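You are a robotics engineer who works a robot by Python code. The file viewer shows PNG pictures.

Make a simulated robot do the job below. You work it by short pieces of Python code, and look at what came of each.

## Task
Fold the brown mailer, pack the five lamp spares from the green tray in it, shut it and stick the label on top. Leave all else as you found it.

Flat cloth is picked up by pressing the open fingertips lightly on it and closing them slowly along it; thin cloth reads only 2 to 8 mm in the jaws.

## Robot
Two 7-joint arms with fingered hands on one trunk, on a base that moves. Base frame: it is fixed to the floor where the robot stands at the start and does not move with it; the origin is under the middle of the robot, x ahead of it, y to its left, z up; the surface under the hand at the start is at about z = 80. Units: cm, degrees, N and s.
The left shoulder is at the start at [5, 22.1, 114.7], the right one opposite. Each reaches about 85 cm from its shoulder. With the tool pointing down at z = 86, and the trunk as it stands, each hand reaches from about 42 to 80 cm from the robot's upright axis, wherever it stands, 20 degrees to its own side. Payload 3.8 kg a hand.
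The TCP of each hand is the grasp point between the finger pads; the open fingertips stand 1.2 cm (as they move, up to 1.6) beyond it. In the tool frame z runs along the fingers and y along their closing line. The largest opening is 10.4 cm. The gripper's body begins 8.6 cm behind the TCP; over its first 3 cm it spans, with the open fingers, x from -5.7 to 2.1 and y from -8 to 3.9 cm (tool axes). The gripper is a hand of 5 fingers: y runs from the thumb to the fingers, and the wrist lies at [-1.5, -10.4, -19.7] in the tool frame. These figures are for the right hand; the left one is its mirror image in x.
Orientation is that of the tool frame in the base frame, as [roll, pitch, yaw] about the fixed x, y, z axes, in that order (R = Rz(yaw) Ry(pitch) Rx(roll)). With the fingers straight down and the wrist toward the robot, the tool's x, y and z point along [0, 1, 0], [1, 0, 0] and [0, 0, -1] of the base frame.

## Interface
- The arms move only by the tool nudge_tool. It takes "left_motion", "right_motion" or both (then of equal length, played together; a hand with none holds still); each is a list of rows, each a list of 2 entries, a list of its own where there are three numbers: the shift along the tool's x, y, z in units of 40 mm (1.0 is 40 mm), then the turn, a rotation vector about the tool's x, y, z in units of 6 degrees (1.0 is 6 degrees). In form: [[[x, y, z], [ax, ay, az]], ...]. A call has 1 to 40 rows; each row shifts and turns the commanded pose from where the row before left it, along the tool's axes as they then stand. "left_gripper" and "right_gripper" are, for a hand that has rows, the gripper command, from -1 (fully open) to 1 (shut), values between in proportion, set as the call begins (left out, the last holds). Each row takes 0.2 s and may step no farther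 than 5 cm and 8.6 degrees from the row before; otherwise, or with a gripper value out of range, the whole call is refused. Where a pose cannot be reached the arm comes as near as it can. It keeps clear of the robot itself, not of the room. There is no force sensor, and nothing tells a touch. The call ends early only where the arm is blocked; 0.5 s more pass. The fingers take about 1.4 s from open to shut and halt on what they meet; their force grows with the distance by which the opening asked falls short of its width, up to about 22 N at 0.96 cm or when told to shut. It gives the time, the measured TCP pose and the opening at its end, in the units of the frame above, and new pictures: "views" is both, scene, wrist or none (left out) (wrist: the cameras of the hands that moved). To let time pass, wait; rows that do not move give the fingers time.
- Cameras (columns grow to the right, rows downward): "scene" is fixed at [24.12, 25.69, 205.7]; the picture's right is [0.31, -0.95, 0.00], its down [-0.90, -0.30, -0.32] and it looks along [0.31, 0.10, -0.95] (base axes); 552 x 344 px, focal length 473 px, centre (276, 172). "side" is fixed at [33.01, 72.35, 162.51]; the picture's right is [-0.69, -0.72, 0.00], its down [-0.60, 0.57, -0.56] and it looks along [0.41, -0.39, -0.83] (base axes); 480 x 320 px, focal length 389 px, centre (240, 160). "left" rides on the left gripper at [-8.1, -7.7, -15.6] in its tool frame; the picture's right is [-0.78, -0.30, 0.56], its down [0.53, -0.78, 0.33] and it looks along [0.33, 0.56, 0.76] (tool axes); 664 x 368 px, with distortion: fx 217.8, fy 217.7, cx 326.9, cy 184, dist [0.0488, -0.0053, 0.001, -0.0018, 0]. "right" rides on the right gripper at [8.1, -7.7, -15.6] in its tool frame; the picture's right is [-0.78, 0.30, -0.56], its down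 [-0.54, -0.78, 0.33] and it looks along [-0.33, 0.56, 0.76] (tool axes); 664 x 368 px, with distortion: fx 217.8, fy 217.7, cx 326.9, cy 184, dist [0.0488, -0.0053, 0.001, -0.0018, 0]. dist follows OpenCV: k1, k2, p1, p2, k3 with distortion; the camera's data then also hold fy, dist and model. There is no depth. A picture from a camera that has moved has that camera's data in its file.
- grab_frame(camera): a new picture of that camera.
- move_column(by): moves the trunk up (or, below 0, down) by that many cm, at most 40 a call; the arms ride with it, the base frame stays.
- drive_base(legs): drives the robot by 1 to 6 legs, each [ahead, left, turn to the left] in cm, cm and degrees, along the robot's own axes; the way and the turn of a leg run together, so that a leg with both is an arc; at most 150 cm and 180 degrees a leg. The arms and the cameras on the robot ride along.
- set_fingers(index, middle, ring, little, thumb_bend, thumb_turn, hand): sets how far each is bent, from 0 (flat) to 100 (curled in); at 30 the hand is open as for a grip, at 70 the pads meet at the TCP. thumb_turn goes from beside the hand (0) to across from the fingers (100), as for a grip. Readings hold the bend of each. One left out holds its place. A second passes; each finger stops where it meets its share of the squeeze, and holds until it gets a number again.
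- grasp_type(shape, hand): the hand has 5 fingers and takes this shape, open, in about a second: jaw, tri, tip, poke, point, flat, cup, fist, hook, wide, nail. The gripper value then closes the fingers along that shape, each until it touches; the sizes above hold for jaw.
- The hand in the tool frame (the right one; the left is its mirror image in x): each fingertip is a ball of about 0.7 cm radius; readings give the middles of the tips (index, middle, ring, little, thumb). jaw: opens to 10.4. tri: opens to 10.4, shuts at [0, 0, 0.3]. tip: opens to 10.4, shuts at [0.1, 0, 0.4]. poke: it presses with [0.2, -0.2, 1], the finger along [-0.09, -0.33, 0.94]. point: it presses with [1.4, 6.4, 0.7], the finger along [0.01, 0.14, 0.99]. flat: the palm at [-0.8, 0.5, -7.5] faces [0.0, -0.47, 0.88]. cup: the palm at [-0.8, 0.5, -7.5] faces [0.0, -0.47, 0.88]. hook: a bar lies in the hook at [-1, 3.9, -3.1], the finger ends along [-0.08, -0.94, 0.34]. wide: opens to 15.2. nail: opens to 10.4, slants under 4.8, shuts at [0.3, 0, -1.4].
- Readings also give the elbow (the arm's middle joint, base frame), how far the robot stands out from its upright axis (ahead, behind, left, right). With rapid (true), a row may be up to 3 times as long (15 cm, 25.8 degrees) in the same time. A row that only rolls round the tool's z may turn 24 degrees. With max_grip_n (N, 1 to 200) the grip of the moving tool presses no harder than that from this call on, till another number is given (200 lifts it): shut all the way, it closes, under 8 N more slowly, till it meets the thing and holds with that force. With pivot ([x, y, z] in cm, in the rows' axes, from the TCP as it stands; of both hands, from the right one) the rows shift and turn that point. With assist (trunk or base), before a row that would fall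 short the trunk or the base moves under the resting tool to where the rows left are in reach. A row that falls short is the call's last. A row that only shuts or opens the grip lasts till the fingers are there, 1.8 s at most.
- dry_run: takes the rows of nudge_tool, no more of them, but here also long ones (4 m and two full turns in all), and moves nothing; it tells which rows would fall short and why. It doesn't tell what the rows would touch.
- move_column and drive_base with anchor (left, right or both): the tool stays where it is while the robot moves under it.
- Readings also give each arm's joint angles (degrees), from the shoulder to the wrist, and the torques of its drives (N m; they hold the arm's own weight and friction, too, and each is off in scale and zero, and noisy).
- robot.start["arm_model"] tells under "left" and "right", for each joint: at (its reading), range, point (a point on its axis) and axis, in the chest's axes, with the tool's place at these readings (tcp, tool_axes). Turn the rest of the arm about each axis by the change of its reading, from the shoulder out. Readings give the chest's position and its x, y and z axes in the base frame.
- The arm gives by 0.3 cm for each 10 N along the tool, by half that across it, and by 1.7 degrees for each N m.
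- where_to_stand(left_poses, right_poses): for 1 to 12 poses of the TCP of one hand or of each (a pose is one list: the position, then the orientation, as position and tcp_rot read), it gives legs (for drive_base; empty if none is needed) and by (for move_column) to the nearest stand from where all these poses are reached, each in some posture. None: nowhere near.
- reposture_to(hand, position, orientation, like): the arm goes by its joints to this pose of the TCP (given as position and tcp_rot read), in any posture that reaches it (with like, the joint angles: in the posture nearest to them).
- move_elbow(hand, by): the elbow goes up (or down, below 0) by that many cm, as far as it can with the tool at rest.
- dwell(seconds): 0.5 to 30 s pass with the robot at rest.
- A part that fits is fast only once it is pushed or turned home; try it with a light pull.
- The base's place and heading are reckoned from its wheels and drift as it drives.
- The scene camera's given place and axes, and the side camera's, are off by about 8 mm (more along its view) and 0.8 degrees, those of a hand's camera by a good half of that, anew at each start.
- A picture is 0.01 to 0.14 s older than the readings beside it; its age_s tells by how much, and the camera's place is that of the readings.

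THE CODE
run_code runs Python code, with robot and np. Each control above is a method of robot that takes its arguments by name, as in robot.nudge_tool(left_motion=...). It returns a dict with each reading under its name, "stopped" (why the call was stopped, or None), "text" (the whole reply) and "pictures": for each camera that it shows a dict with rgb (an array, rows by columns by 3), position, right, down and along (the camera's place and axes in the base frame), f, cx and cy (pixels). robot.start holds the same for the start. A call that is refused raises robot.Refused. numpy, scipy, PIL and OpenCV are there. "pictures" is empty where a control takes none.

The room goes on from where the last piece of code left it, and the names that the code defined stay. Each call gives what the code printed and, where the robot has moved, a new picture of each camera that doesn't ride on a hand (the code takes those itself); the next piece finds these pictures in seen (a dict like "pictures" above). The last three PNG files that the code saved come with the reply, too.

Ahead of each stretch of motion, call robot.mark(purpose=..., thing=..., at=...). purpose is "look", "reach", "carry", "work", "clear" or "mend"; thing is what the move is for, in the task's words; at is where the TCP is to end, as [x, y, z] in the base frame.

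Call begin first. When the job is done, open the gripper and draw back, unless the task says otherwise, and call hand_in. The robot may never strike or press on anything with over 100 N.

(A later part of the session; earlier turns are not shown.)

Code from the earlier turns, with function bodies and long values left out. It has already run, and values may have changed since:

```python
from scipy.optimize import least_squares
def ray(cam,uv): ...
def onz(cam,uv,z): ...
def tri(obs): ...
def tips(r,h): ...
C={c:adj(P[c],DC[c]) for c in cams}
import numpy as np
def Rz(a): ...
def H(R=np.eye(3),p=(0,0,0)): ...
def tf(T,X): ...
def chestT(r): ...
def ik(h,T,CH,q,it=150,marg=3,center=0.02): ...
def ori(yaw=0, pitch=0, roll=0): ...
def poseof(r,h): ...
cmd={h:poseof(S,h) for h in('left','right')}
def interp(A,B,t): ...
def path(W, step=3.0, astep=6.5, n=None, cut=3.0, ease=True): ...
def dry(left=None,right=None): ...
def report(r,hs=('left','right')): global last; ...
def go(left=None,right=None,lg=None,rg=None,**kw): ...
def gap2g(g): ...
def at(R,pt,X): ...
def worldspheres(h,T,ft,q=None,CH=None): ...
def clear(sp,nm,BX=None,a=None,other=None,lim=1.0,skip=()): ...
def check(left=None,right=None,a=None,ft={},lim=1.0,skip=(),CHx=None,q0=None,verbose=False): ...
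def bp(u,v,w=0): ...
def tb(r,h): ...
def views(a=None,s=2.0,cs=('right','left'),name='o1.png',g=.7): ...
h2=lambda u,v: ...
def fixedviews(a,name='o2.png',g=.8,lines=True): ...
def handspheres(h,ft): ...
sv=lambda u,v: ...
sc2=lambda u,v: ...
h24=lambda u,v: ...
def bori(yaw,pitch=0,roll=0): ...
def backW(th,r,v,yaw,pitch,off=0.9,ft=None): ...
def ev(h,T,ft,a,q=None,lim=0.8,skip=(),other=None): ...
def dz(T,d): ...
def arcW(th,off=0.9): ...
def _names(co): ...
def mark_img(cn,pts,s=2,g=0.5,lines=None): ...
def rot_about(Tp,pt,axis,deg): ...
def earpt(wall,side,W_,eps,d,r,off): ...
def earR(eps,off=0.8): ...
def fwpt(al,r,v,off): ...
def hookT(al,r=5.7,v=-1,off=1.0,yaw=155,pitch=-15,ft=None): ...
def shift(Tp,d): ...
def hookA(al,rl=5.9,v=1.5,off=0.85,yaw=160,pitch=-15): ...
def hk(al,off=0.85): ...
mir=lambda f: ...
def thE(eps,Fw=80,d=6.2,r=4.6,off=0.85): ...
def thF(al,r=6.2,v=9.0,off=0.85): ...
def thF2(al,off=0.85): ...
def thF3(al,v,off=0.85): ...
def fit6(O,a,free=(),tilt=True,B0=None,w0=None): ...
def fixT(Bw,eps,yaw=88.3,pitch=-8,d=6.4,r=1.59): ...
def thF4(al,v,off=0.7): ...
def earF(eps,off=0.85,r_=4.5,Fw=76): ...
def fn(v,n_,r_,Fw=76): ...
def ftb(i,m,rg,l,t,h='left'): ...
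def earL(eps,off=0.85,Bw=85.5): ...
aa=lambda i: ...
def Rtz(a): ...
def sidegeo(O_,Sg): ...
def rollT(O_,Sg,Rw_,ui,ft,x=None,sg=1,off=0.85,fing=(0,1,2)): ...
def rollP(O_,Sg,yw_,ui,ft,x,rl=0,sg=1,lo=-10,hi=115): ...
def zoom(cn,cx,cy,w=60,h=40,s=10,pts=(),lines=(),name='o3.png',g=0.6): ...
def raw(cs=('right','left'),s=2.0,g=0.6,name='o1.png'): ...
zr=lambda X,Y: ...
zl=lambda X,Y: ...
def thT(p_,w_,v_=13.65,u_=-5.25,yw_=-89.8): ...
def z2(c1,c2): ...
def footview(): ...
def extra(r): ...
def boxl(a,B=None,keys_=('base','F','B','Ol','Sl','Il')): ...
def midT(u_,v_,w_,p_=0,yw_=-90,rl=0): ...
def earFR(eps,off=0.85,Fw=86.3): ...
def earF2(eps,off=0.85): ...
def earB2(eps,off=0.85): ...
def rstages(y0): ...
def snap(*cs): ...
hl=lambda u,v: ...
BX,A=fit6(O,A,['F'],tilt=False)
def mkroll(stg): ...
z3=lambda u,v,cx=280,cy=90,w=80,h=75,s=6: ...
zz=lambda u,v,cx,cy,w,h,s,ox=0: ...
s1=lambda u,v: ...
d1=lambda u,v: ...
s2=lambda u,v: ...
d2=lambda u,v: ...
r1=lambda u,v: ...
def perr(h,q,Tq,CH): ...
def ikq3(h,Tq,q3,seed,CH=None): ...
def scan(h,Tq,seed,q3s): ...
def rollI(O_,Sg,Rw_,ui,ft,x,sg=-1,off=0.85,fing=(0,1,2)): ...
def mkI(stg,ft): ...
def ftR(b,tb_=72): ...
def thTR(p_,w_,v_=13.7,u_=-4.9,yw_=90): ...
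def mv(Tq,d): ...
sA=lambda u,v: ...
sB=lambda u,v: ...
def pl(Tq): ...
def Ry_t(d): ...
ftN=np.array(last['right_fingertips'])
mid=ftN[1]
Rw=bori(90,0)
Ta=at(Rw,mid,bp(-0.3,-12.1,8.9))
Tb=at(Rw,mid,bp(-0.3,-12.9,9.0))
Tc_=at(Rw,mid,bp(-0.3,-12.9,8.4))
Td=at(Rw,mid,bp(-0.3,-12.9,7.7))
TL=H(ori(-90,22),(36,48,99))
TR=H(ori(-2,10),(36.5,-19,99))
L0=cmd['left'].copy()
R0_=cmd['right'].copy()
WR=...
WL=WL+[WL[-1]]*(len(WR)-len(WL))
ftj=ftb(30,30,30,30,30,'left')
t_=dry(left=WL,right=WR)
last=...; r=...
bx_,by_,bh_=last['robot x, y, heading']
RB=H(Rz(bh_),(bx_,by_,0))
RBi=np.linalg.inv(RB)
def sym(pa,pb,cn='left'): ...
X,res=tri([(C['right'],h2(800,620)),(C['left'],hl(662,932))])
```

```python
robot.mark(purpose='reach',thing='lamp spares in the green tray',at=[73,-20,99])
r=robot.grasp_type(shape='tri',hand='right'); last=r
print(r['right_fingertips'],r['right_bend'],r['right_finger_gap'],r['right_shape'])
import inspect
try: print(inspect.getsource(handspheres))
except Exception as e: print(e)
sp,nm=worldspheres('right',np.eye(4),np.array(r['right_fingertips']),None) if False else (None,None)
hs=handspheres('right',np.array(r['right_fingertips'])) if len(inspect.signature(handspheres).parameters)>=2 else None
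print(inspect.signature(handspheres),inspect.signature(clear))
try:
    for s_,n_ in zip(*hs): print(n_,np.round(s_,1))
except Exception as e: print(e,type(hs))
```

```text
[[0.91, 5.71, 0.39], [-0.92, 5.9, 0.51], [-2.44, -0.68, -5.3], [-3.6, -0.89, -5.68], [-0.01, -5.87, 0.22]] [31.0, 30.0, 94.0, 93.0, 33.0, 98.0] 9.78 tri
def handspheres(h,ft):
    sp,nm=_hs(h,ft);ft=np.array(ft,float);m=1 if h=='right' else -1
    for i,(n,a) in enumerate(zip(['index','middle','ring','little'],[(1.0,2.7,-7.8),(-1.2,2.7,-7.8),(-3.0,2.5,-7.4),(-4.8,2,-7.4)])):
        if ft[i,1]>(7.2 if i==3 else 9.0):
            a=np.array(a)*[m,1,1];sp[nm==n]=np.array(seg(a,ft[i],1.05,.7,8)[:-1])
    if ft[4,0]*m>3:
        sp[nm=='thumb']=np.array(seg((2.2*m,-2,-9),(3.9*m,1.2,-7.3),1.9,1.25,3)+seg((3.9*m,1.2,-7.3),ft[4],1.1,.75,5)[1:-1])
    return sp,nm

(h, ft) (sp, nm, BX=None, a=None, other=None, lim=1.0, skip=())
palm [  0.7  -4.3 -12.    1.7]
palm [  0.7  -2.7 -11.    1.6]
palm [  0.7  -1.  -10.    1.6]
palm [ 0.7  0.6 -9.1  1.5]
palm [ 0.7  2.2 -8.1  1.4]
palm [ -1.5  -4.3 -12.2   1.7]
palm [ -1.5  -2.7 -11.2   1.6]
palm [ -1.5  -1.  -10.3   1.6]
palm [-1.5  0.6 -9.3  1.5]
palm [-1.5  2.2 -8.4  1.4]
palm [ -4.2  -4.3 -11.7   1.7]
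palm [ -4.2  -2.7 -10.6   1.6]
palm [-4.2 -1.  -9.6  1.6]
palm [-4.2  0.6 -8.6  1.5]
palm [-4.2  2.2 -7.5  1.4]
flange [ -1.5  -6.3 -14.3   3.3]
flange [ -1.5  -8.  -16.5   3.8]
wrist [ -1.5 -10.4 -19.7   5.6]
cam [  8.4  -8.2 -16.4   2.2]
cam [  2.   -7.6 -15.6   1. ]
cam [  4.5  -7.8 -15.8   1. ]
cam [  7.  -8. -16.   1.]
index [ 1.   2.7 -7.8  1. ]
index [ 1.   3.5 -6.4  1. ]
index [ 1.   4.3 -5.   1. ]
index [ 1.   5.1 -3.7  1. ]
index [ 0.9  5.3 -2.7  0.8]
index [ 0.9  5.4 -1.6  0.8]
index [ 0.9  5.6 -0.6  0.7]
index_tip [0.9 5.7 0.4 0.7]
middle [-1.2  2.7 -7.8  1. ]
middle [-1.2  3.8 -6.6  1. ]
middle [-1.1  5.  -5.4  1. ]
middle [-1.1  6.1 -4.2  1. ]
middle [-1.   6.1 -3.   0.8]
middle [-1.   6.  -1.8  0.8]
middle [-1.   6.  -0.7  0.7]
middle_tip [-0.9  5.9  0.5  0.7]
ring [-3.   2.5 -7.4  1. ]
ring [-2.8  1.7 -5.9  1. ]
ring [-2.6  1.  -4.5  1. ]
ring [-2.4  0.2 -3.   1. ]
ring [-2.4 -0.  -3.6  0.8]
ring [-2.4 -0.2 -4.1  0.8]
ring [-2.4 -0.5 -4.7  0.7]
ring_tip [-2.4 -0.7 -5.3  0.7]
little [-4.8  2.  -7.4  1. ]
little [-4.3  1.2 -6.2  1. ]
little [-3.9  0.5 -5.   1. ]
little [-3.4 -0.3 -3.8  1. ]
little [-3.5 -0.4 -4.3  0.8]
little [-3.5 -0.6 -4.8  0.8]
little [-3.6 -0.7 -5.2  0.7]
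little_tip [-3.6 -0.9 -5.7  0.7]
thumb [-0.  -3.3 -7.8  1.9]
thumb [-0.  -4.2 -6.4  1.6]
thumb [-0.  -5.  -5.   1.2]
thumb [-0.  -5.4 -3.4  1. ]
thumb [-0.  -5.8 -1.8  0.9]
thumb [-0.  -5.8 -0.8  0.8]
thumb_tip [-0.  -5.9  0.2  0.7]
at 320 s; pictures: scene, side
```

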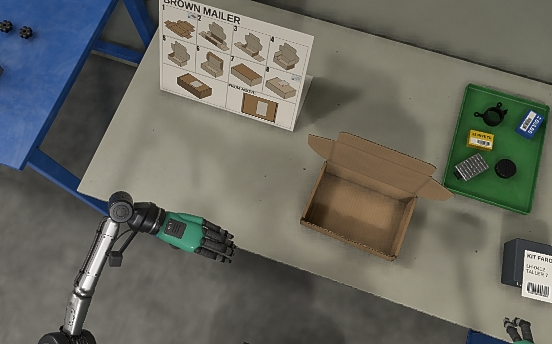

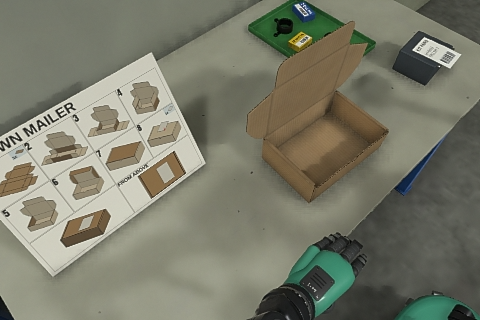

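```python
def basepose(r): 
    x,y,h_=r['robot x, y, heading']; return H(Rz(h_),(x,y,0))
def leg_to(x,y,h_):
    Dm=np.linalg.inv(basepose(last))@H(Rz(h_),(x,y,0)); a=np.arctan2(Dm[1,0],Dm[0,0])
    Vm=np.eye(2) if abs(a)<1e-6 else np.array([[np.sin(a),-(1-np.cos(a))],[1-np.cos(a),np.sin(a)]])/a
    t=np.linalg.solve(Vm,Dm[:2,3]); return [round(float(t[0]),1),round(float(t[1]),1),round(float(np.degrees(a)),1)]
def chest_at(x,y,h_): return H(Rz(h_),(x,y,0))@np.linalg.inv(basepose(last))@chestT(last)
def ftT(gap):
    g=gap/2+0.75
    return np.array([[0.9,g,0.5],[-0.9,g,0.55],[-2.44,-0.68,-5.3],[-3.6,-0.89,-5.68],[0,-g,0.4]])
O=[('right',h2(267,214),'Or',-8.55,-12.78),('right',h2(413,140),'Or',8.55,-12.78),('right',h2(263,121),'F',-15.85,-12.55),('side',sv(1312,583),'Ol',-8.55,12.78),('scene',sc2(273,513),'F',-15.85,12.55),
   ('scene',sc2(302,238),'Dl',29.6,18.15),('scene',sc2(768,429),'Dr',29.6,-18.15),('side',sv(1492,72),'Dr',29.6,-18.15),('side',sv(1112,299),'Dl',29.6,18.15),('right',h2(434,66),'B',16,-12.55)]
BX,a2=fit6(O,A,['F','B','L'],tilt=False); A.update(a2)
PICK=dict(sink=(83.2,-9.1,82.05,48,0,4.95),yellow=(92,-9.8,82.05,4.5,0,4.5),ring=(100.3,-11.6,82.7,28,6,5.3),cap=(85.6,-18,82.05,25,0,5.4),blue=(101.2,-22,82.4,-20.5,3,7.6))
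PLACE=dict(sink=(2.5,5.2,0),yellow=(2.5,5.2,0),ring=(1.8,-4.8,0),cap=(-4.1,-4.8,85),blue=(-4.2,4.3,90))
for st in ((20,-2,25),(21,-3,22)):
    CHn=chest_at(*st); print(st,leg_to(*st))
    for k in PICK:
        x,y,z,yw_,p_,wd=PICK[k]; Tq=H(ori(yw_,p_),(x,y,z)); q,e=ik('right',Tq,CHn,np.array([70,40,-70,70,60,-80,40.]))
        u_,v_,yr=PLACE[k]; Tp=H(bori(yr,p_),bp(u_,v_,z-80.4+0.1+(2.1 if k=='yellow' else 0))); q2,e2=ik('right',Tp,CHn,q)
        sp,nm=worldspheres('right',Tp,ftT(wd+1.0),q2,CHn); o=clear(sp,nm,BX,A,None,lim=1.2,skip=('base','table'))
        print(' ',k,'e%.1f'%e,np.round(q).astype(int).tolist(),'| e%.1f'%e2,np.round(q2).astype(int).tolist(),'; '.join('%s/%s %.1f'%(a[0],a[1],v) for a,v in sorted(o.items(),key=lambda kv:kv[1])))
```

```text
fit [60.62 17.19 -4.01 -0.   -0.   -0.   87.9  86.87  7.15] ['F', 'B', 'L']
 res [[-0.1, 0.0], [0.0, -0.4], [-0.0, 0.7], [-0.0, -0.0], [0.5, -0.2], [0.1, 0.0], [0.1, -0.2], [0.2, -0.1], [0.3, -0.0], [-0.0, -0.2]]
(20, -2, 25) [20.5, -27.2, 24.3]
  sink e0.0 [58, 73, -64, 99, 76, -42, 2] | e0.0 [60, 8, -72, 92, 15, -107, 95] B/middle -0.1; B/index 0.4; L/middle 1.1
  yellow e0.0 [66, 59, -67, 85, 45, -59, 54] | e0.0 [67, 10, -77, 94, 23, -107, 99] B/middle 0.2; L/middle 0.2; B/index 0.6; L/index 0.7
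  ring e0.0 [68, 51, -61, 57, 72, -41, -1] | e0.0 [61, 26, -80, 117, 15, -112, 103] B/middle 1.0
  cap e0.0 [56, 81, -65, 100, 64, -40, 28] | e0.0 [58, 48, -73, 126, 48, -58, 20] 
  blue e0.0 [70, 53, -66, 57, 41, -58, 60] | e0.0 [68, 33, -81, 111, 53, -53, 18] Il/middle 1.2
(21, -3, 22) [22.0, -27.8, 21.3]
  sink e0.0 [60, 67, -65, 98, 72, -45, 4] | e0.0 [61, 2, -74, 88, 14, -106, 94] B/middle -0.1; B/index 0.4; L/middle 1.1
  yellow e0.0 [67, 53, -68, 84, 43, -61, 55] | e0.0 [68, 4, -78, 90, 23, -107, 99] B/middle 0.2; L/middle 0.2; B/index 0.6; L/index 0.7
  ring e0.0 [69, 46, -62, 57, 69, -42, 1] | e0.0 [62, 21, -82, 113, 15, -112, 103] B/middle 1.0
  cap e0.0 [58, 76, -65, 100, 61, -44, 29] | e0.0 [59, 42, -75, 123, 48, -60, 20] 
  blue e0.0 [72, 48, -67, 57, 39, -60, 61] | e0.0 [70, 27, -83, 107, 53, -53, 18] Il/middle 1.2
at 320 s; pictures: none, as the robot has not moved
```

```python
lg_=leg_to(20,-2,25)
TRn=H(Rz(25),(20,-2,0))@np.linalg.inv(basepose(last))@cmd['right']
robot.mark(purpose='reach',thing='lamp spares in the green tray',at=list(np.round(TRn[:3,3],1)))
r=robot.drive_base(legs=[lg_]); last=r
print(r['stopped'],r['robot x, y, heading'],extra(r))
for h in ('left','right'): cmd[h]=poseof(r,h)
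report(r)
snap('left','right','scene','side'); views(A); fixedviews(A)
```

```text
None [20.6, -1.87, 25.2] []
left [46.26, 41.05, 98.93] [157.9, 0.0, 24.4] off [0. 0. 0.] 0.0 gap 10.43 q [28, 61, -3, 99, 123, -94, -67]
right [74.61, -19.77, 99.19] [170.2, 0.3, 112.2] off [0. 0. 0.] 0.0 gap 9.78 q [120, 113, -104, 136, 66, -59, 31]
at 324 s; pictures: scene, side, o1.png, o2.png
```

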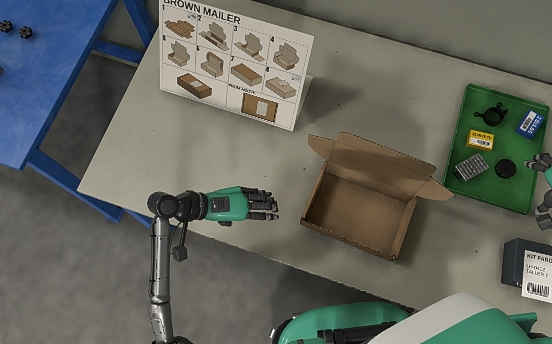

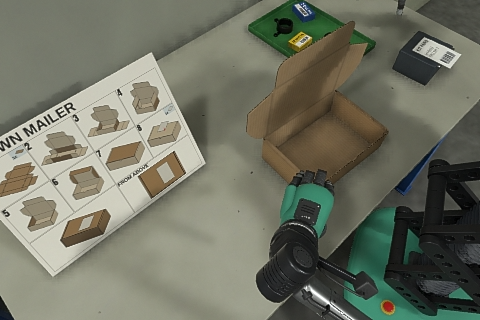

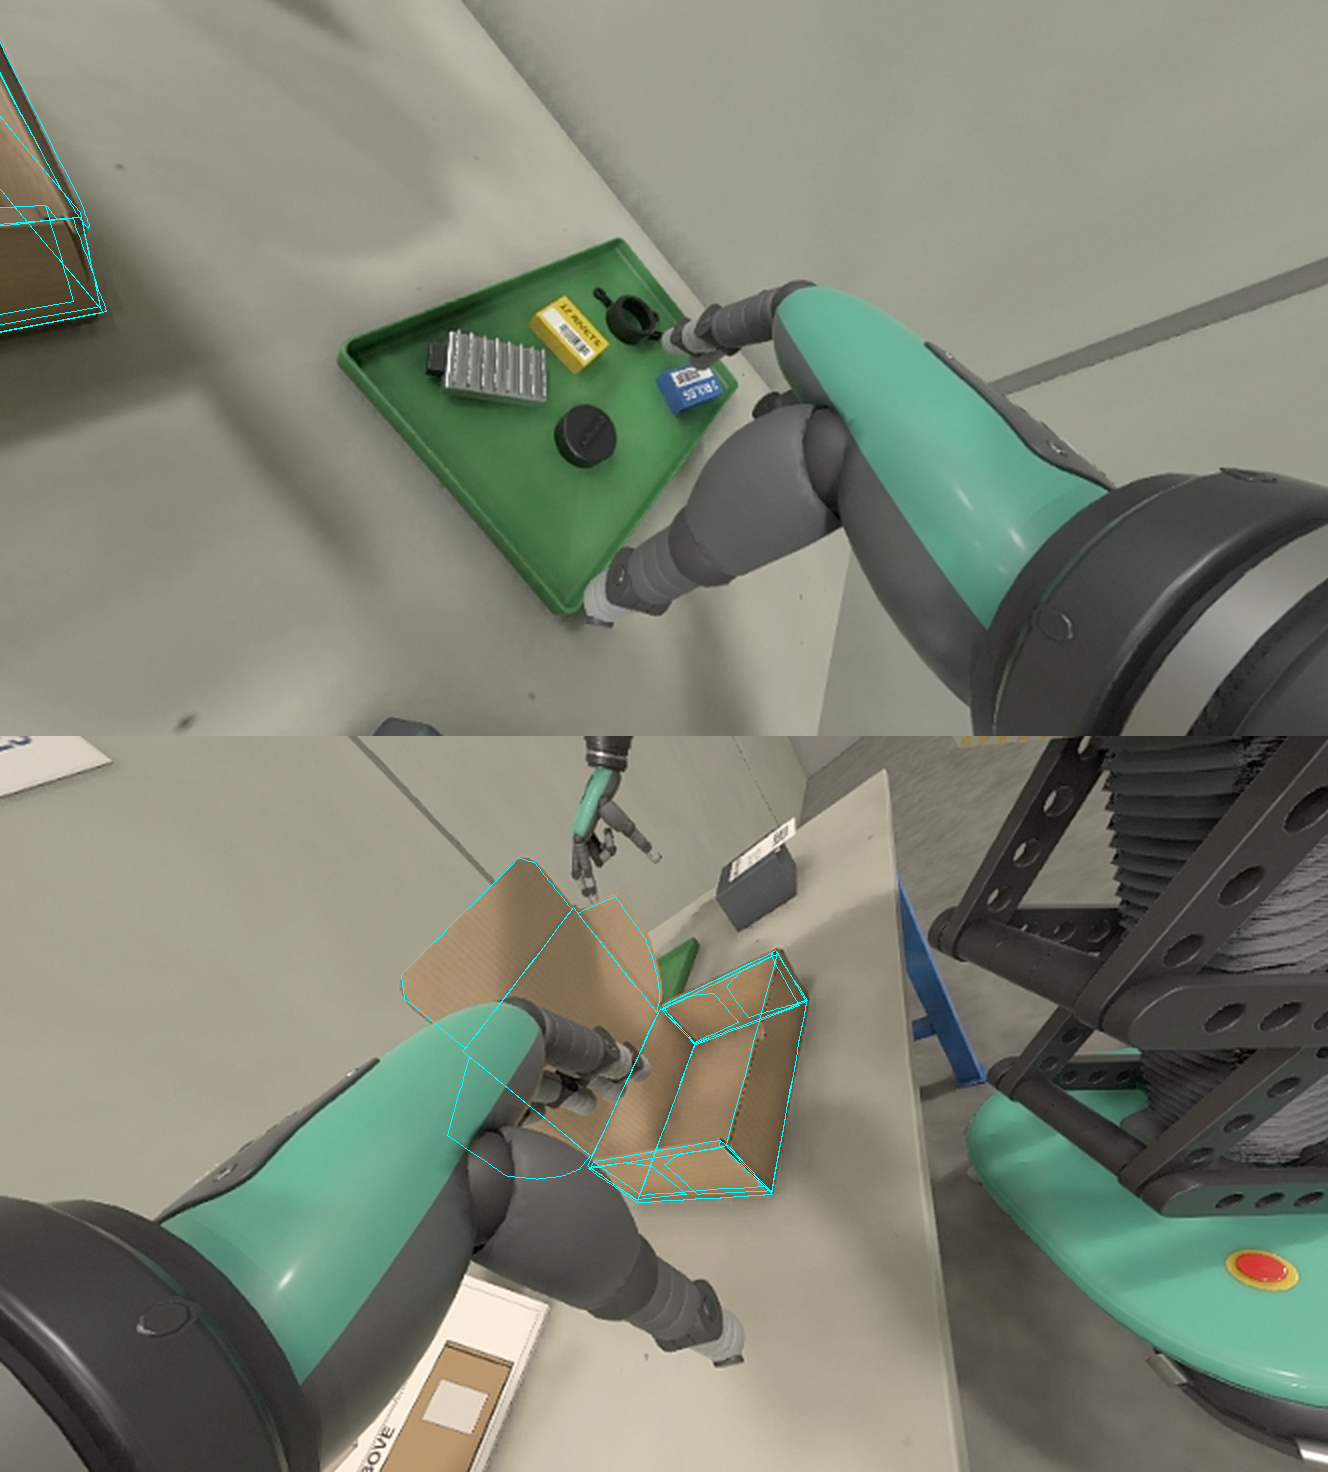

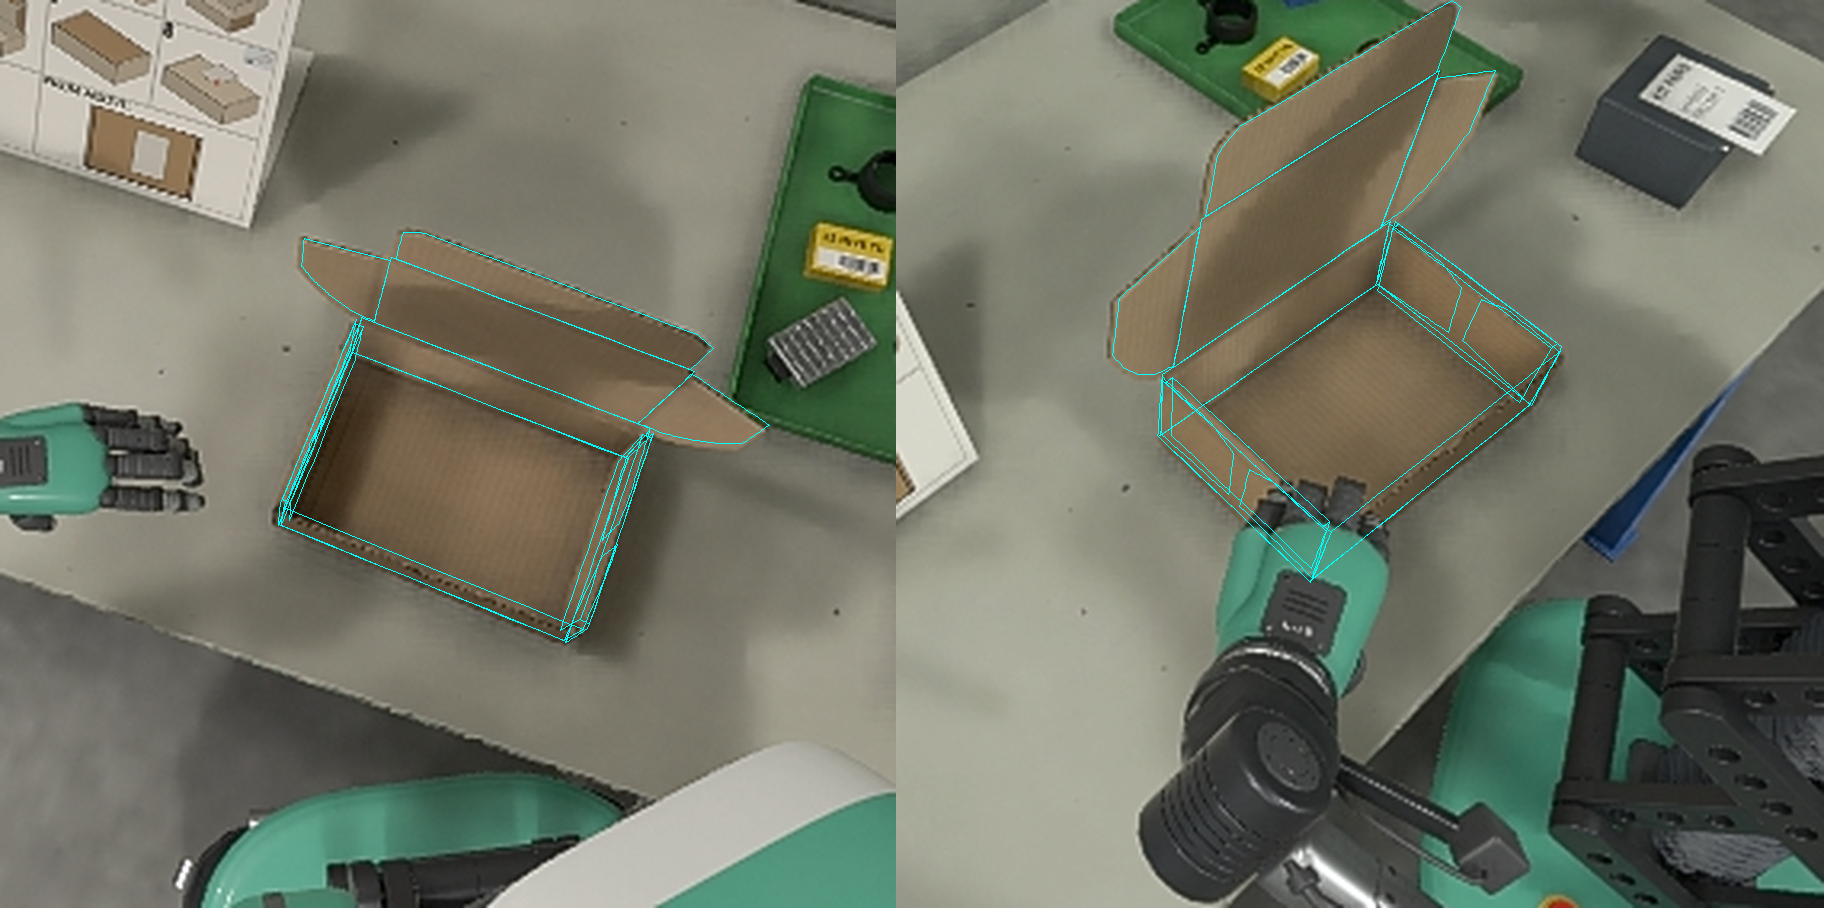

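```python
def circ(c,r_,z): return [[c[0]+r_*np.cos(t),c[1]+r_*np.sin(t),z] for t in np.linspace(0,2*np.pi,17)]
def rect(c,l,w_,a_,z):
    R_=Rz(a_)[:2,:2]; return [list(np.array(c[:2])+R_@[sx*l/2,sy*w_/2])+[z] for sx,sy in ((1,1),(1,-1),(-1,-1),(-1,1),(1,1))]
PART=dict(sink=[(83.2,-9.1),7.6,4.95,-42,82.5],yellow=[(92,-9.8),6.65,4.5,-85.5,82.6],blue=[(101.2,-22),7.6,4.2,-20.5,83.2],cap=[(85.6,-18),2.7,82.7],ring=[(100.3,-11.6),2.65,83.5])
def plines(ks=None):
    return [ (rect(*v) if len(v)==5 else circ(*v)) for k,v in PART.items() if ks is None or k in ks]
zoom('right',285,185,90,60,9,lines=plines(),g=0.7)
```

```text
at 324 s; pictures: o3.png
```

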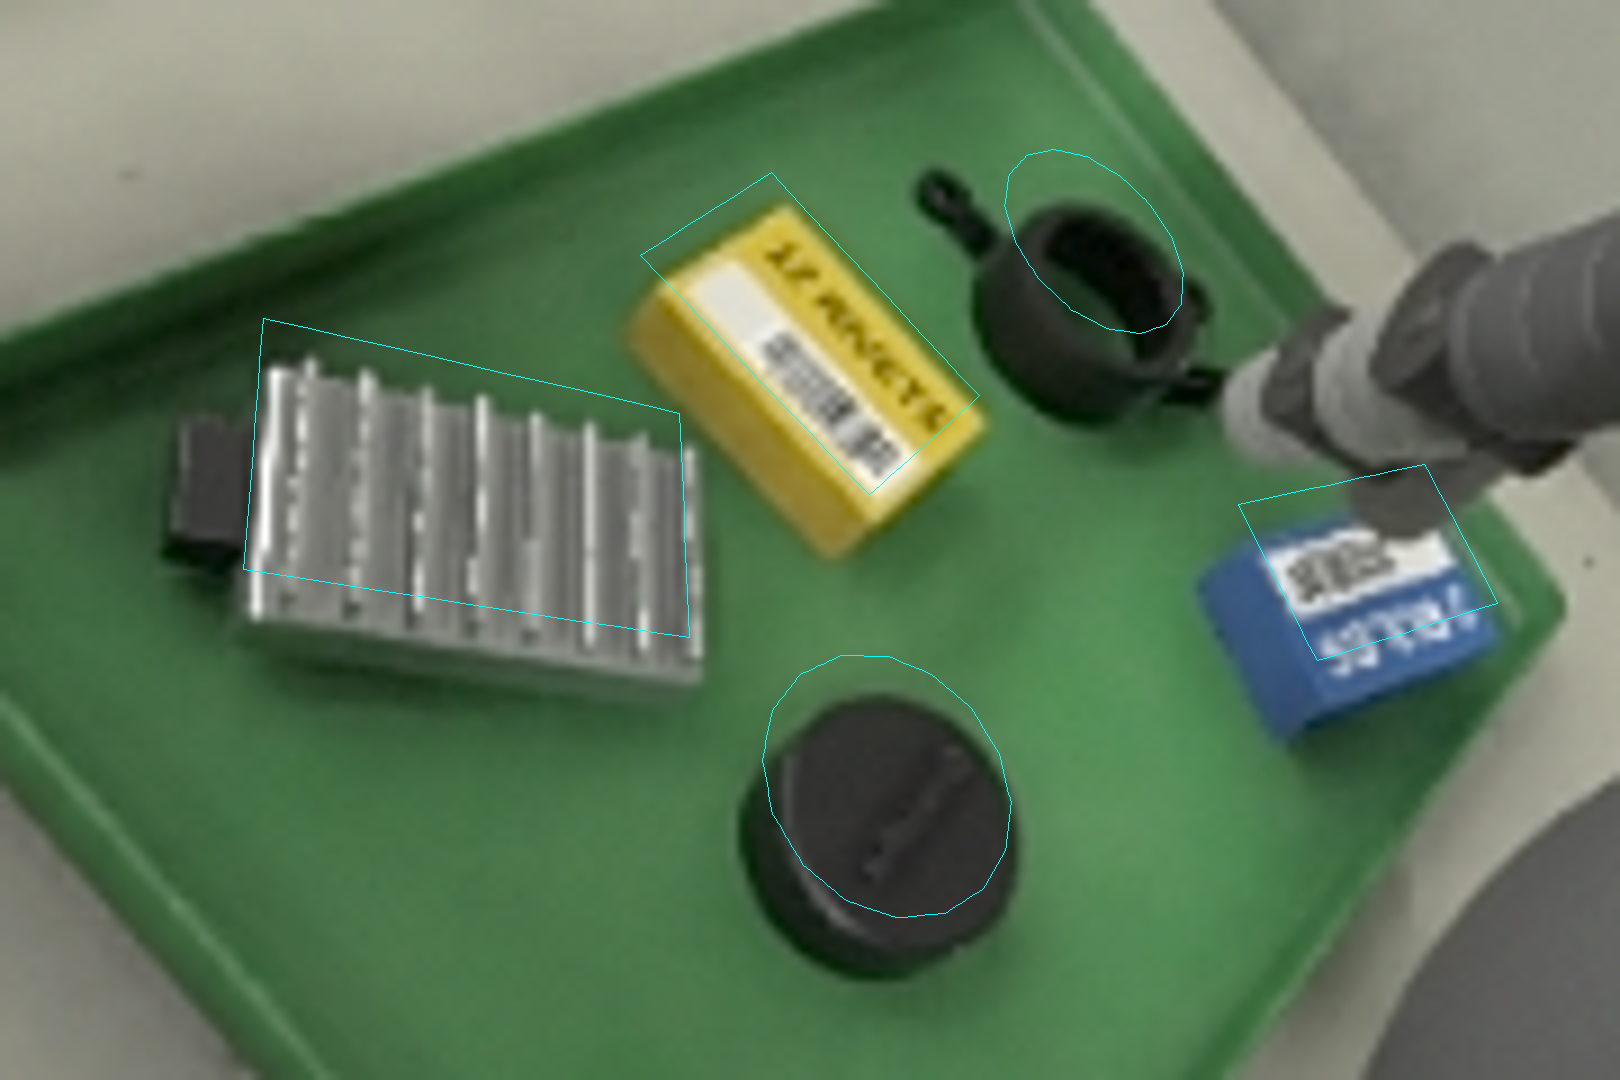

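```python
zr_=lambda u,v:(195+u/9-0.5,125+v/9-0.5)
cR=C['right']
def height(top,bot,z0=80.4,c=None,f=zr_):
    c=cR if c is None else c
    Xb=onz(c,f(*bot),z0); zs=np.linspace(z0,z0+5,101); e=[np.linalg.norm(onz(c,f(*top),z)[:2]-Xb[:2]) for z in zs]; i=int(np.argmin(e)); return np.round(Xb,2),round(zs[i],2),round(e[i],2)
print('yellow',height((872,517),(833,562)),height((662,282),(624,338)))
print('blue',height((1317,690),(1283,742)),height((1240,545),(1197,592)))
print('sink',height((700,660),(670,712)),height((257,617),(232,655)))
def quad(pts,z,c=None,f=zr_):
    c=cR if c is None else c
    Q=np.array([onz(c,f(*p_),z) for p_ in pts]); print('  c',np.round(Q.mean(0),2),[(round(float(np.linalg.norm(Q[(i+1)%4,:2]-Q[i,:2])),2),round(float(np.degrees(np.arctan2(*(Q[(i+1)%4,:2]-Q[i,:2])[::-1]))))) for i in range(4)]); return Q
for z in (82.3,82.6):
    print('sink',z); quad([(272,368),(690,445),(700,660),(255,617)],z)
for z in (82.6,82.9):
    print('yellow',z); quad([(787,203),(992,427),(872,517),(662,282)],z)
print('blue'); quad([(1425,492),(1502,632),(1317,690),(1240,545)],83.2)
def fitc(pts,z,c=None,f=zr_):
    c=cR if c is None else c
    Q=np.array([onz(c,f(*p_),z)[:2] for p_ in pts]); s=least_squares(lambda x:np.linalg.norm(Q-x[:2],axis=1)-x[2],list(Q.mean(0))+[2.5]); print('  circle',np.round(s.x,2),np.round(np.abs(s.fun).max(),2)); return s.x
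print('cap top'); fitc([(880,693),(785,770),(805,880),(900,942),(1010,880),(1010,790),(950,712)],82.7)
print('cap bottom'); fitc([(738,830),(765,920),(820,968),(880,982),(950,965)],80.4)
print('ring top'); fitc([(1065,203),(1020,240),(1040,310),(1100,365),(1160,378),(1197,335),(1150,240)],83.5)
print('ring bottom'); fitc([(973,305),(995,375),(1050,418),(1100,428)],80.4)
print('lug',onz(cR,zr_(937,190),80.9))
for p_ in ((340,352),(620,240),(737,385),(568,612)): print('tray',np.round(onz(cR,h2(*p_),82.0),1))
```

```text
yellow (array([ 89.99, -13.81,  80.4 ]), np.float64(82.3), np.float64(0.14)) (array([89.61, -7.41, 80.4 ]), np.float64(82.45), np.float64(0.1))
blue (array([ 97.23, -23.94,  80.4 ]), np.float64(82.2), np.float64(0.64)) (array([ 98.34, -19.81,  80.4 ]), np.float64(82.45), np.float64(0.31))
sink (array([ 84.45, -14.25,  80.4 ]), np.float64(82.25), np.float64(0.33)) (array([78.71, -9.04, 80.4 ]), np.float64(81.85), np.float64(0.02))
sink 82.3
  c [82.99 -9.73 82.3 ] [(7.64, -40), (4.71, -132), (7.64, 141), (4.82, 48)]
sink 82.6
  c [82.79 -9.79 82.6 ] [(7.57, -40), (4.67, -132), (7.57, 141), (4.77, 48)]
yellow 82.6
  c [ 91.77 -10.44  82.6 ] [(6.62, -86), (4.48, -180), (6.35, 92), (4.3, 4)]
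yellow 82.9
  c [ 91.47 -10.5   82.9 ] [(6.55, -86), (4.44, -180), (6.28, 92), (4.25, 4)]
blue
  c [100.43 -22.56  83.2 ] [(4.21, -109), (7.62, 159), (3.87, 72), (7.64, -19)]
cap top
  circle [ 85.34 -18.61   2.57] 0.07
cap bottom
  circle [ 85.93 -18.77   2.85] 0.06
ring top
  circle [ 99.49 -12.77   2.54] 0.07
ring bottom
  circle [100.25 -12.75   2.47] 0.05
lug [99.96 -7.98 80.9 ]
tray [74.8 -3.7 82. ]
tray [108.3  -4.   82. ]
tray [108.  -27.4  82. ]
tray [ 74.6 -26.7  82. ]
at 324 s; pictures: none, as the robot has not moved
```

```python
PART=dict(sink=[(83.15,-9.7),7.7,4.8,-40,82.1],yellow=[(91.95,-10.4),6.5,4.4,-87,82.4],blue=[(101.1,-22.7),7.7,4.1,-20,82.7],cap=[(85.8,-18.65),2.65,82.2],ring=[(100.25,-12.75),2.6,82.9])
print(gap2g(6.4))
def safe_go(right=None,left=None,**kw):
    t_=dry(left=left,right=right)
    if not t_.startswith('every'):
        print('NOT RUN:',t_[:400]); return None
    return go(left=left,right=right,**kw)
Tg=H(ori(50,2),(83.15,-9.7,81.9)); Tpre=mv(Tg,[0,0,5.0])
Wp=path([cmd['right'],mv(Tpre,[-1,-2,3.5]),Tpre],step=3.0,astep=6.5)
check(right=Wp,a=A,ft={'right':ftT(8)},lim=3.0)
robot.mark(purpose='reach',thing='heat sink (lamp spare)',at=list(np.round(Tg[:3,3],1)))
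r=safe_go(right=Wp,rg=gap2g(6.6))
print(last['right_fingertips'])
snap('right','left','scene','side'); zoom('right',320,225,110,85,6,lines=plines(),pts=tips(last,'right')[[0,1,4]],g=0.7)
```

```text
-0.23076923076923084
rows 9 ik err {'left': np.float64(0.0), 'right': np.float64(0.0)} end q {'left': [28, 63, -4, 99, 124, -93, -68], 'right': [102, 77, -109, 102, 88, -37, -1]}
  r items/thumb_tip 1.63@8; r items/middle_tip 1.82@8; r items/index_tip 1.92@8; r items/thumb 2.55@8; r items/middle 2.87@8; r items/index 2.88@8
>> None ["right joints allow a turn about the tool's z of: [170.0, -160.0]"]
left [46.3, 41.04, 98.9] [157.9, 0.0, 24.4] off [ 0.04 -0.01 -0.03] 0.0 gap 10.43 q [28, 61, -3, 98, 122, -94, -68]
right [83.11, -9.77, 86.85] [178.2, -0.2, 140.0] off [-0.04 -0.07 -0.05] 0.3 gap 6.63 q [107, 77, -115, 101, 90, -35, -1]
[[0.95, 3.94, 0.39], [-0.88, 4.01, 0.43], [-2.52, -0.68, -5.49], [-3.67, -0.77, -6.2], [0.02, -4.11, 0.3]]
at 327 s; pictures: scene, side, o3.png
```

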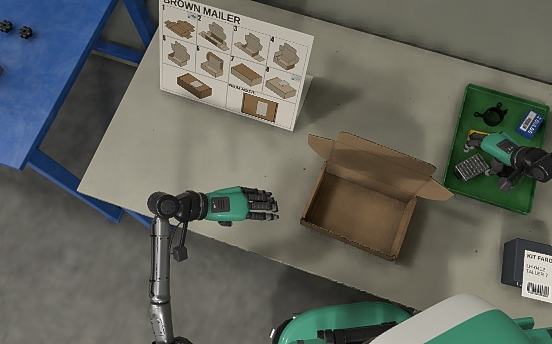

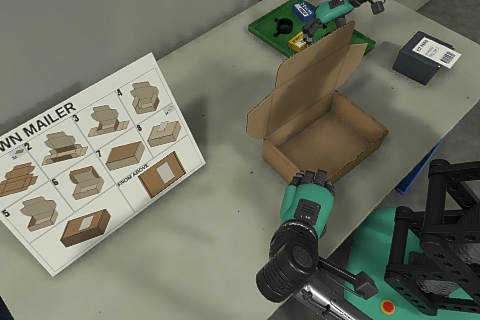

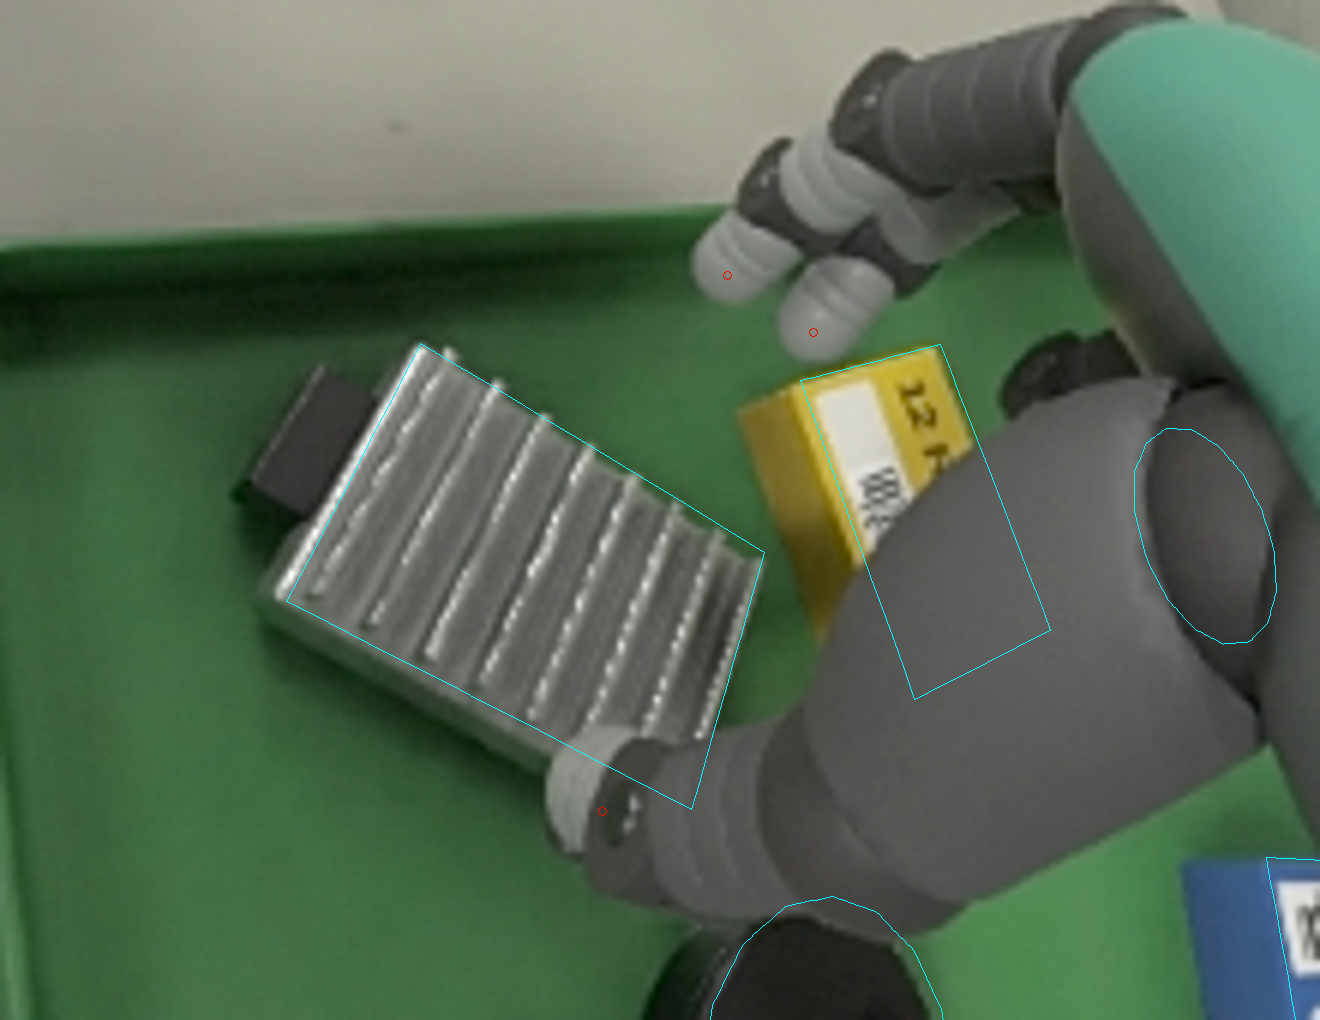

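```python
Tg=H(ori(50,2),(83.1,-9.65,81.8))
r=go(right=[interp(cmd['right'],Tg,s) for s in (0.35,0.7,0.92,1.0)])
r=go(right=[Tg],rg=1,max_grip_n=12)
print(last['right_fingertips'],last['right_finger_gap'])
snap('right'); zoom('right',320,225,110,85,5,lines=plines(['sink']),g=0.7)
```

```text
>> None ["right joints allow a turn about the tool's z of: [0.0, 0.0]"]
left [46.3, 41.05, 98.92] [157.9, 0.0, 24.4] off [ 0.04  0.   -0.01] 0.0 gap 10.43 q [28, 61, -3, 98, 122, -94, -68]
right [83.22, -9.62, 81.84] [178.2, -0.3, 140.0] off [0.12 0.03 0.04] 0.4 gap 6.63 q [101, 74, -116, 98, 88, -28, -1]
>> None ["right joints allow a turn about the tool's z of: [0.0, 0.0]"]
left [46.3, 41.05, 98.93] [157.9, 0.0, 24.4] off [0.04 0.   0.  ] 0.0 gap 10.43 q [28, 61, -3, 98, 122, -94, -68]
right [83.22, -9.6, 81.79] [178.2, -0.2, 140.0] off [ 0.12  0.05 -0.01] 0.3 gap 4.47 q [101, 74, -116, 98, 88, -28, 0]
[[0.78, 2.86, 0.38], [-0.9, 2.81, 0.49], [-2.45, -0.69, -5.95], [-3.58, -0.76, -6.68], [0.03, -3.15, 0.26]] 4.47
at 330 s; pictures: scene, side, o3.png
```

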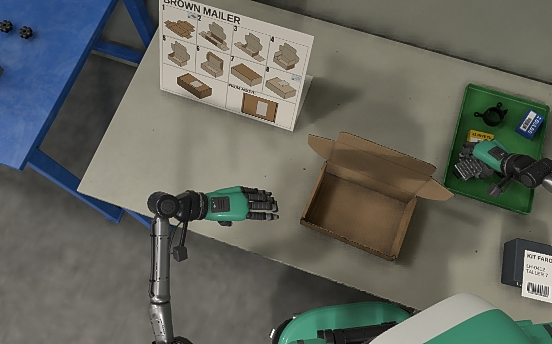

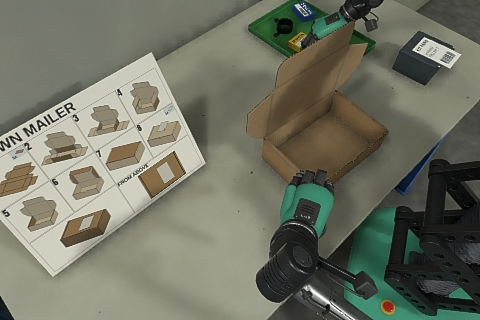

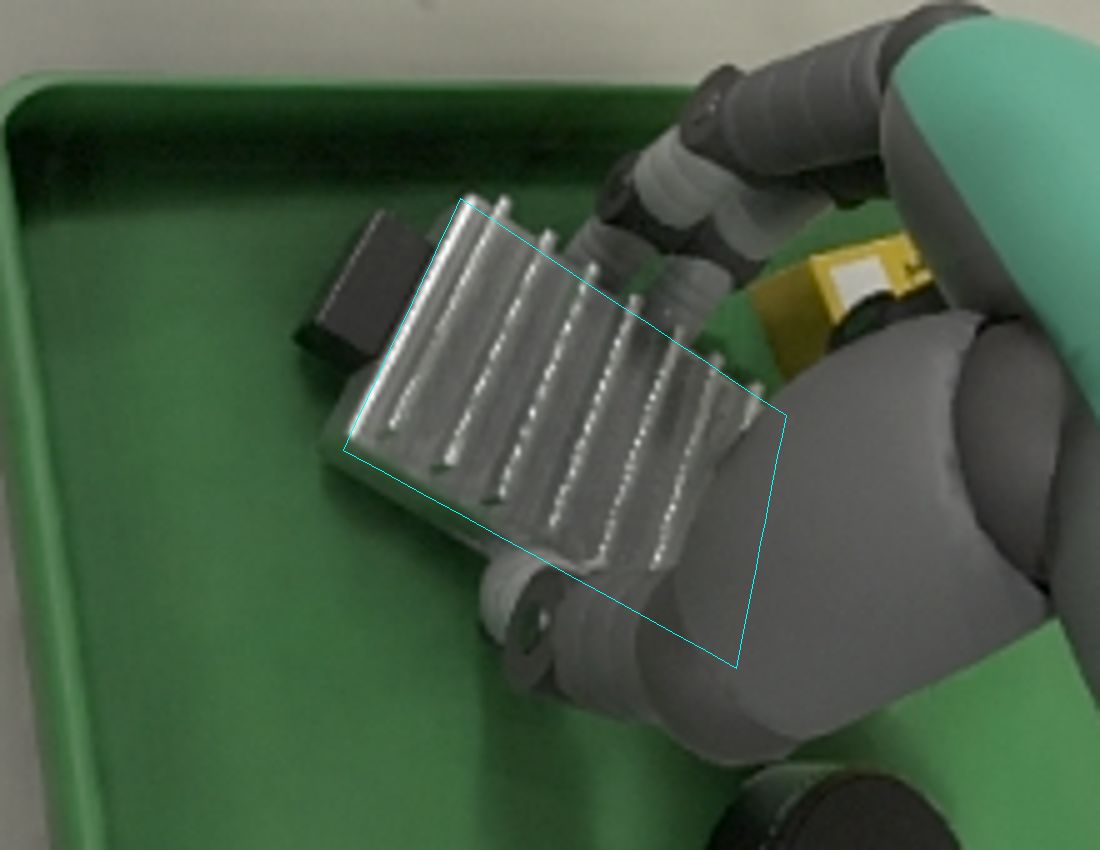

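```python
def carry_path(Tplace,hi=93.0,via_y=-17):
    T0=cmd['right'].copy()
    Ta=mv(T0,[0,0,1.2]); Tb=mv(T0,[-0.5,-0.5,7.0])
    Rm_=Tplace[:3,:3]
    Tc1=interp(T0,Tplace,0.5); Tc1[:3,3]=[66,min(via_y,T0[1,3]),hi]
    Tc2=interp(T0,Tplace,0.85); Tc2[:3,3]=bp(-1.5,-20,0); Tc2[2,3]=hi+0.5
    Te=Tplace.copy(); Te[2,3]=hi
    Tf=Tplace.copy(); Tf[2,3]=hi-3
    return [Ta]+path([Ta,Tb,Tc1,Tc2,Te,Tf],step=4.2,astep=7,cut=3.5)
Tpl=H(bori(2,2),bp(1.8,5.0,0)); Tpl[2,3]=81.75
Wp=carry_path(Tpl)
print(len(Wp)); check(right=Wp+[Tpl],a=A,ft={'right':np.array(last['right_fingertips'])},lim=2.5,skip=('items','base','table'))
print(dry(right=Wp+[interp(Wp[-1],Tpl,0.5),Tpl])[:300])
```

```text
19
rows 20 ik err {'left': np.float64(0.0), 'right': np.float64(5.8)} end q {'left': [28, 63, -5, 99, 124, -92, -69], 'right': [82, 10, -97, 94, 38, -97, 113]}
  r tray/middle_tip -0.09@0; r tray/thumb_tip -0.07@0; r tray/index_tip 0.02@0; r tray/thumb 0.77@0; r tray/middle 0.81@0; r L/middle 0.83@17; r tray/index 0.92@0; r L/index 1.16@17; r B/middle 1.18@19; r B/index 1.52@19; r Dr/index 2.46@10
right hand would fall short: row 7, 8, 9, 10, 11, 12, 13, 14 (row 7: joint 4 at its end (1 is at the shoulder); short by 0.4 cm and 1.0 degrees; another posture of the arm reaches the last pose; with assist the robot looks for a place from which the rows are in reach)
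right fingertips at the last po
at 330 s; pictures: scene, side
```

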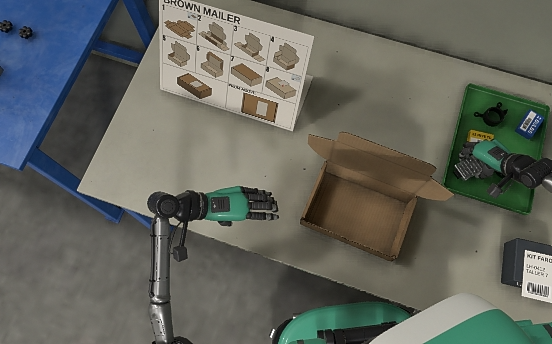

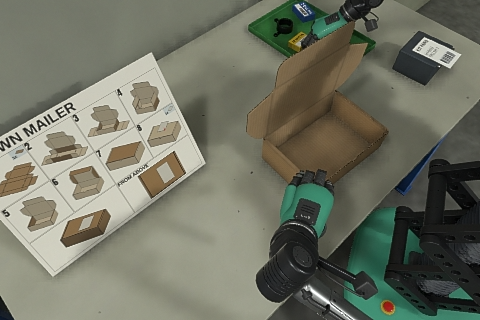

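```python
def rectc(hx,hy,x0=0,y0=0,r_=0.5):
    xs=np.linspace(-hx+r_,hx-r_,max(2,int(2*hx/0.8))); ys=np.linspace(-hy+r_,hy-r_,max(2,int(2*hy/0.8)))
    return [[x0+x,y0+y,r_+0.1] for x in xs for y in ys]
def shp(k,yp=30):
    if k=='sink': return np.array(rectc(3.85,2.4)+rectc(0.8,1.2,4.4)),4.8
    if k=='yellow': return np.array(rectc(3.25,2.2)),4.4
    if k=='blue': return np.array(rectc(2.05,3.85)),7.7
    if k=='cap': return np.array([[0,0,2.75]]),5.3
    o=[[0,0,2.65]]
    for az,L_,rr in ((93,4.9,0.9),(-17,5.2,0.9),(-43,4.8,0.5)):
        t=np.radians(az-yp)
        for d_ in np.linspace(3,L_,4): o.append([d_*np.sin(t),d_*np.cos(t),rr if d_==L_ else 0.5])
    return np.array(o),5.2
def put(Cs,u_,v_,yr):
    t=np.radians(yr); ex=np.array([-np.sin(t),np.cos(t)]); ey=np.array([np.cos(t),np.sin(t)])
    return np.c_[np.array([u_,v_])+Cs[:,:1]*ex+Cs[:,1:2]*ey,Cs[:,2]]
def gapcc(a_,b_): return (np.linalg.norm(a_[:,None,:2]-b_[None,:,:2],axis=2)-a_[:,None,2]-b_[None,:,2]).min()
def margins(x,order,stack):
    placed=[];m=[]
    for i,k in enumerate(order):
        u_,v_,yr=x[3*i:3*i+3]; Cs,wd=shp(k,x[-1]); Q=put(Cs,u_,v_,yr); g=wd/2+1.2
        F=put(np.array([[0.9,g,0.75],[-0.9,g,0.75],[0,-g,0.75]]),u_,v_,yr)
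        Hd=put(np.array([[1.1,g+0.6,1.0],[-1.1,g+0.6,1.0],[0,-g-0.2,1.2],[0,-3.5,1.5],[-3.5,2.5,1.0],[-4.6,1.5,1.0]]),u_,v_,yr)
        Hl=put(np.array([[-4.8,2,1.0],[-4.2,2.2,1.4],[-4.2,-2.7,1.6],[1,2.7,1.0]]),u_,v_,yr)
        m+=[(Q[:,0]-Q[:,2]).min()+7.6,8.3-(Q[:,0]+Q[:,2]).max(),10.9-(np.abs(Q[:,1])+Q[:,2]).max()]
        m+=[8.35-(np.abs(Hd[:,0])+Hd[:,2]).max(),12.0-(np.abs(Hd[:,1])+Hd[:,2]).max(),8.1-(Hl[:,0]+Hl[:,2]).max()]
        for k2,Q2 in placed:
            m.append(gapcc(Q,Q2)); m.append(gapcc(F,Q2 if k2!='ring' else Q2[:1]))
        placed.append((k,Q))
    return np.array(m)
from scipy.optimize import minimize
rng=np.random.default_rng(1)
import time; t0=time.time()
for order in (['sink','ring','cap','blue'],['sink','cap','ring','blue'],['sink','blue','ring','cap'],['sink','yellow','ring','cap','blue']):
    best=[]
    for it in range(14):
        n=len(order); x0=np.r_[np.c_[rng.uniform(-5,3,n),rng.uniform(-7,7,n),rng.uniform(60,95,n)].ravel(),25]
        bd=[(-6,4),(-8,8),(55,98)]*n+[(-10,35)]
        sc=np.r_[np.tile([1,1,15],n),15]
        f_=lambda z:np.log(np.exp(-4*np.clip(margins(z*sc,order,0),-8,5)).sum())/4
        s=minimize(f_,x0/sc,bounds=[(a/b_,c/b_) for (a,c),b_ in zip(bd,sc)],method='L-BFGS-B',options=dict(maxiter=25))
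        best.append((margins(s.x*sc,order,0).min(),s.x*sc))
        if time.time()-t0>100: break
    best.sort(key=lambda t:-t[0])
    for m_,x in best[:2]: print(order,round(m_,2),np.round(x,1).tolist())
```

```text
['sink', 'ring', 'cap', 'blue'] 0.09 [2.2, -6.3, 90.0, -3.0, 5.6, 62.3, 0.1, 0.5, 55.0, -5.4, -3.7, 90.0, 27.2]
['sink', 'ring', 'cap', 'blue'] -0.03 [2.1, -7.0, 96.5, 1.9, 6.3, 79.3, -0.8, -0.1, 98.0, -5.4, -5.0, 90.7, 29.0]
['sink', 'cap', 'ring', 'blue'] -0.72 [2.5, -7.2, 90.1, -5.1, -5.7, 70.1, 1.1, -2.3, 65.9, -4.7, 3.1, 79.3, 33.2]
['sink', 'cap', 'ring', 'blue'] -0.86 [-0.6, 4.2, 58.7, -2.6, 0.2, 58.3, -2.3, -6.6, 94.5, 2.3, -6.5, 64.2, 23.5]
['sink', 'blue', 'ring', 'cap'] 0.11 [1.8, 6.3, 78.3, -5.3, 1.8, 90.0, 1.6, -6.4, 90.0, 0.0, -0.9, 55.0, 13.4]
['sink', 'blue', 'ring', 'cap'] -0.04 [-2.8, -6.4, 55.0, 0.3, 4.0, 55.0, 2.3, -3.6, 90.0, -4.6, 6.0, 84.5, 23.0]
['sink', 'yellow', 'ring', 'cap', 'blue'] -0.88 [-1.4, -4.6, 86.4, 1.6, 1.3, 88.0, -2.5, 5.5, 88.5, 2.3, 6.1, 66.9, 0.6, -5.0, 88.5, 4.6]
['sink', 'yellow', 'ring', 'cap', 'blue'] -0.9 [2.1, 5.6, 57.3, -3.9, -4.4, 83.3, -4.4, 5.3, 57.7, -2.0, -0.3, 74.4, 2.5, -4.4, 85.4, 33.6]
at 330 s; pictures: none, as the robot has not moved
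```

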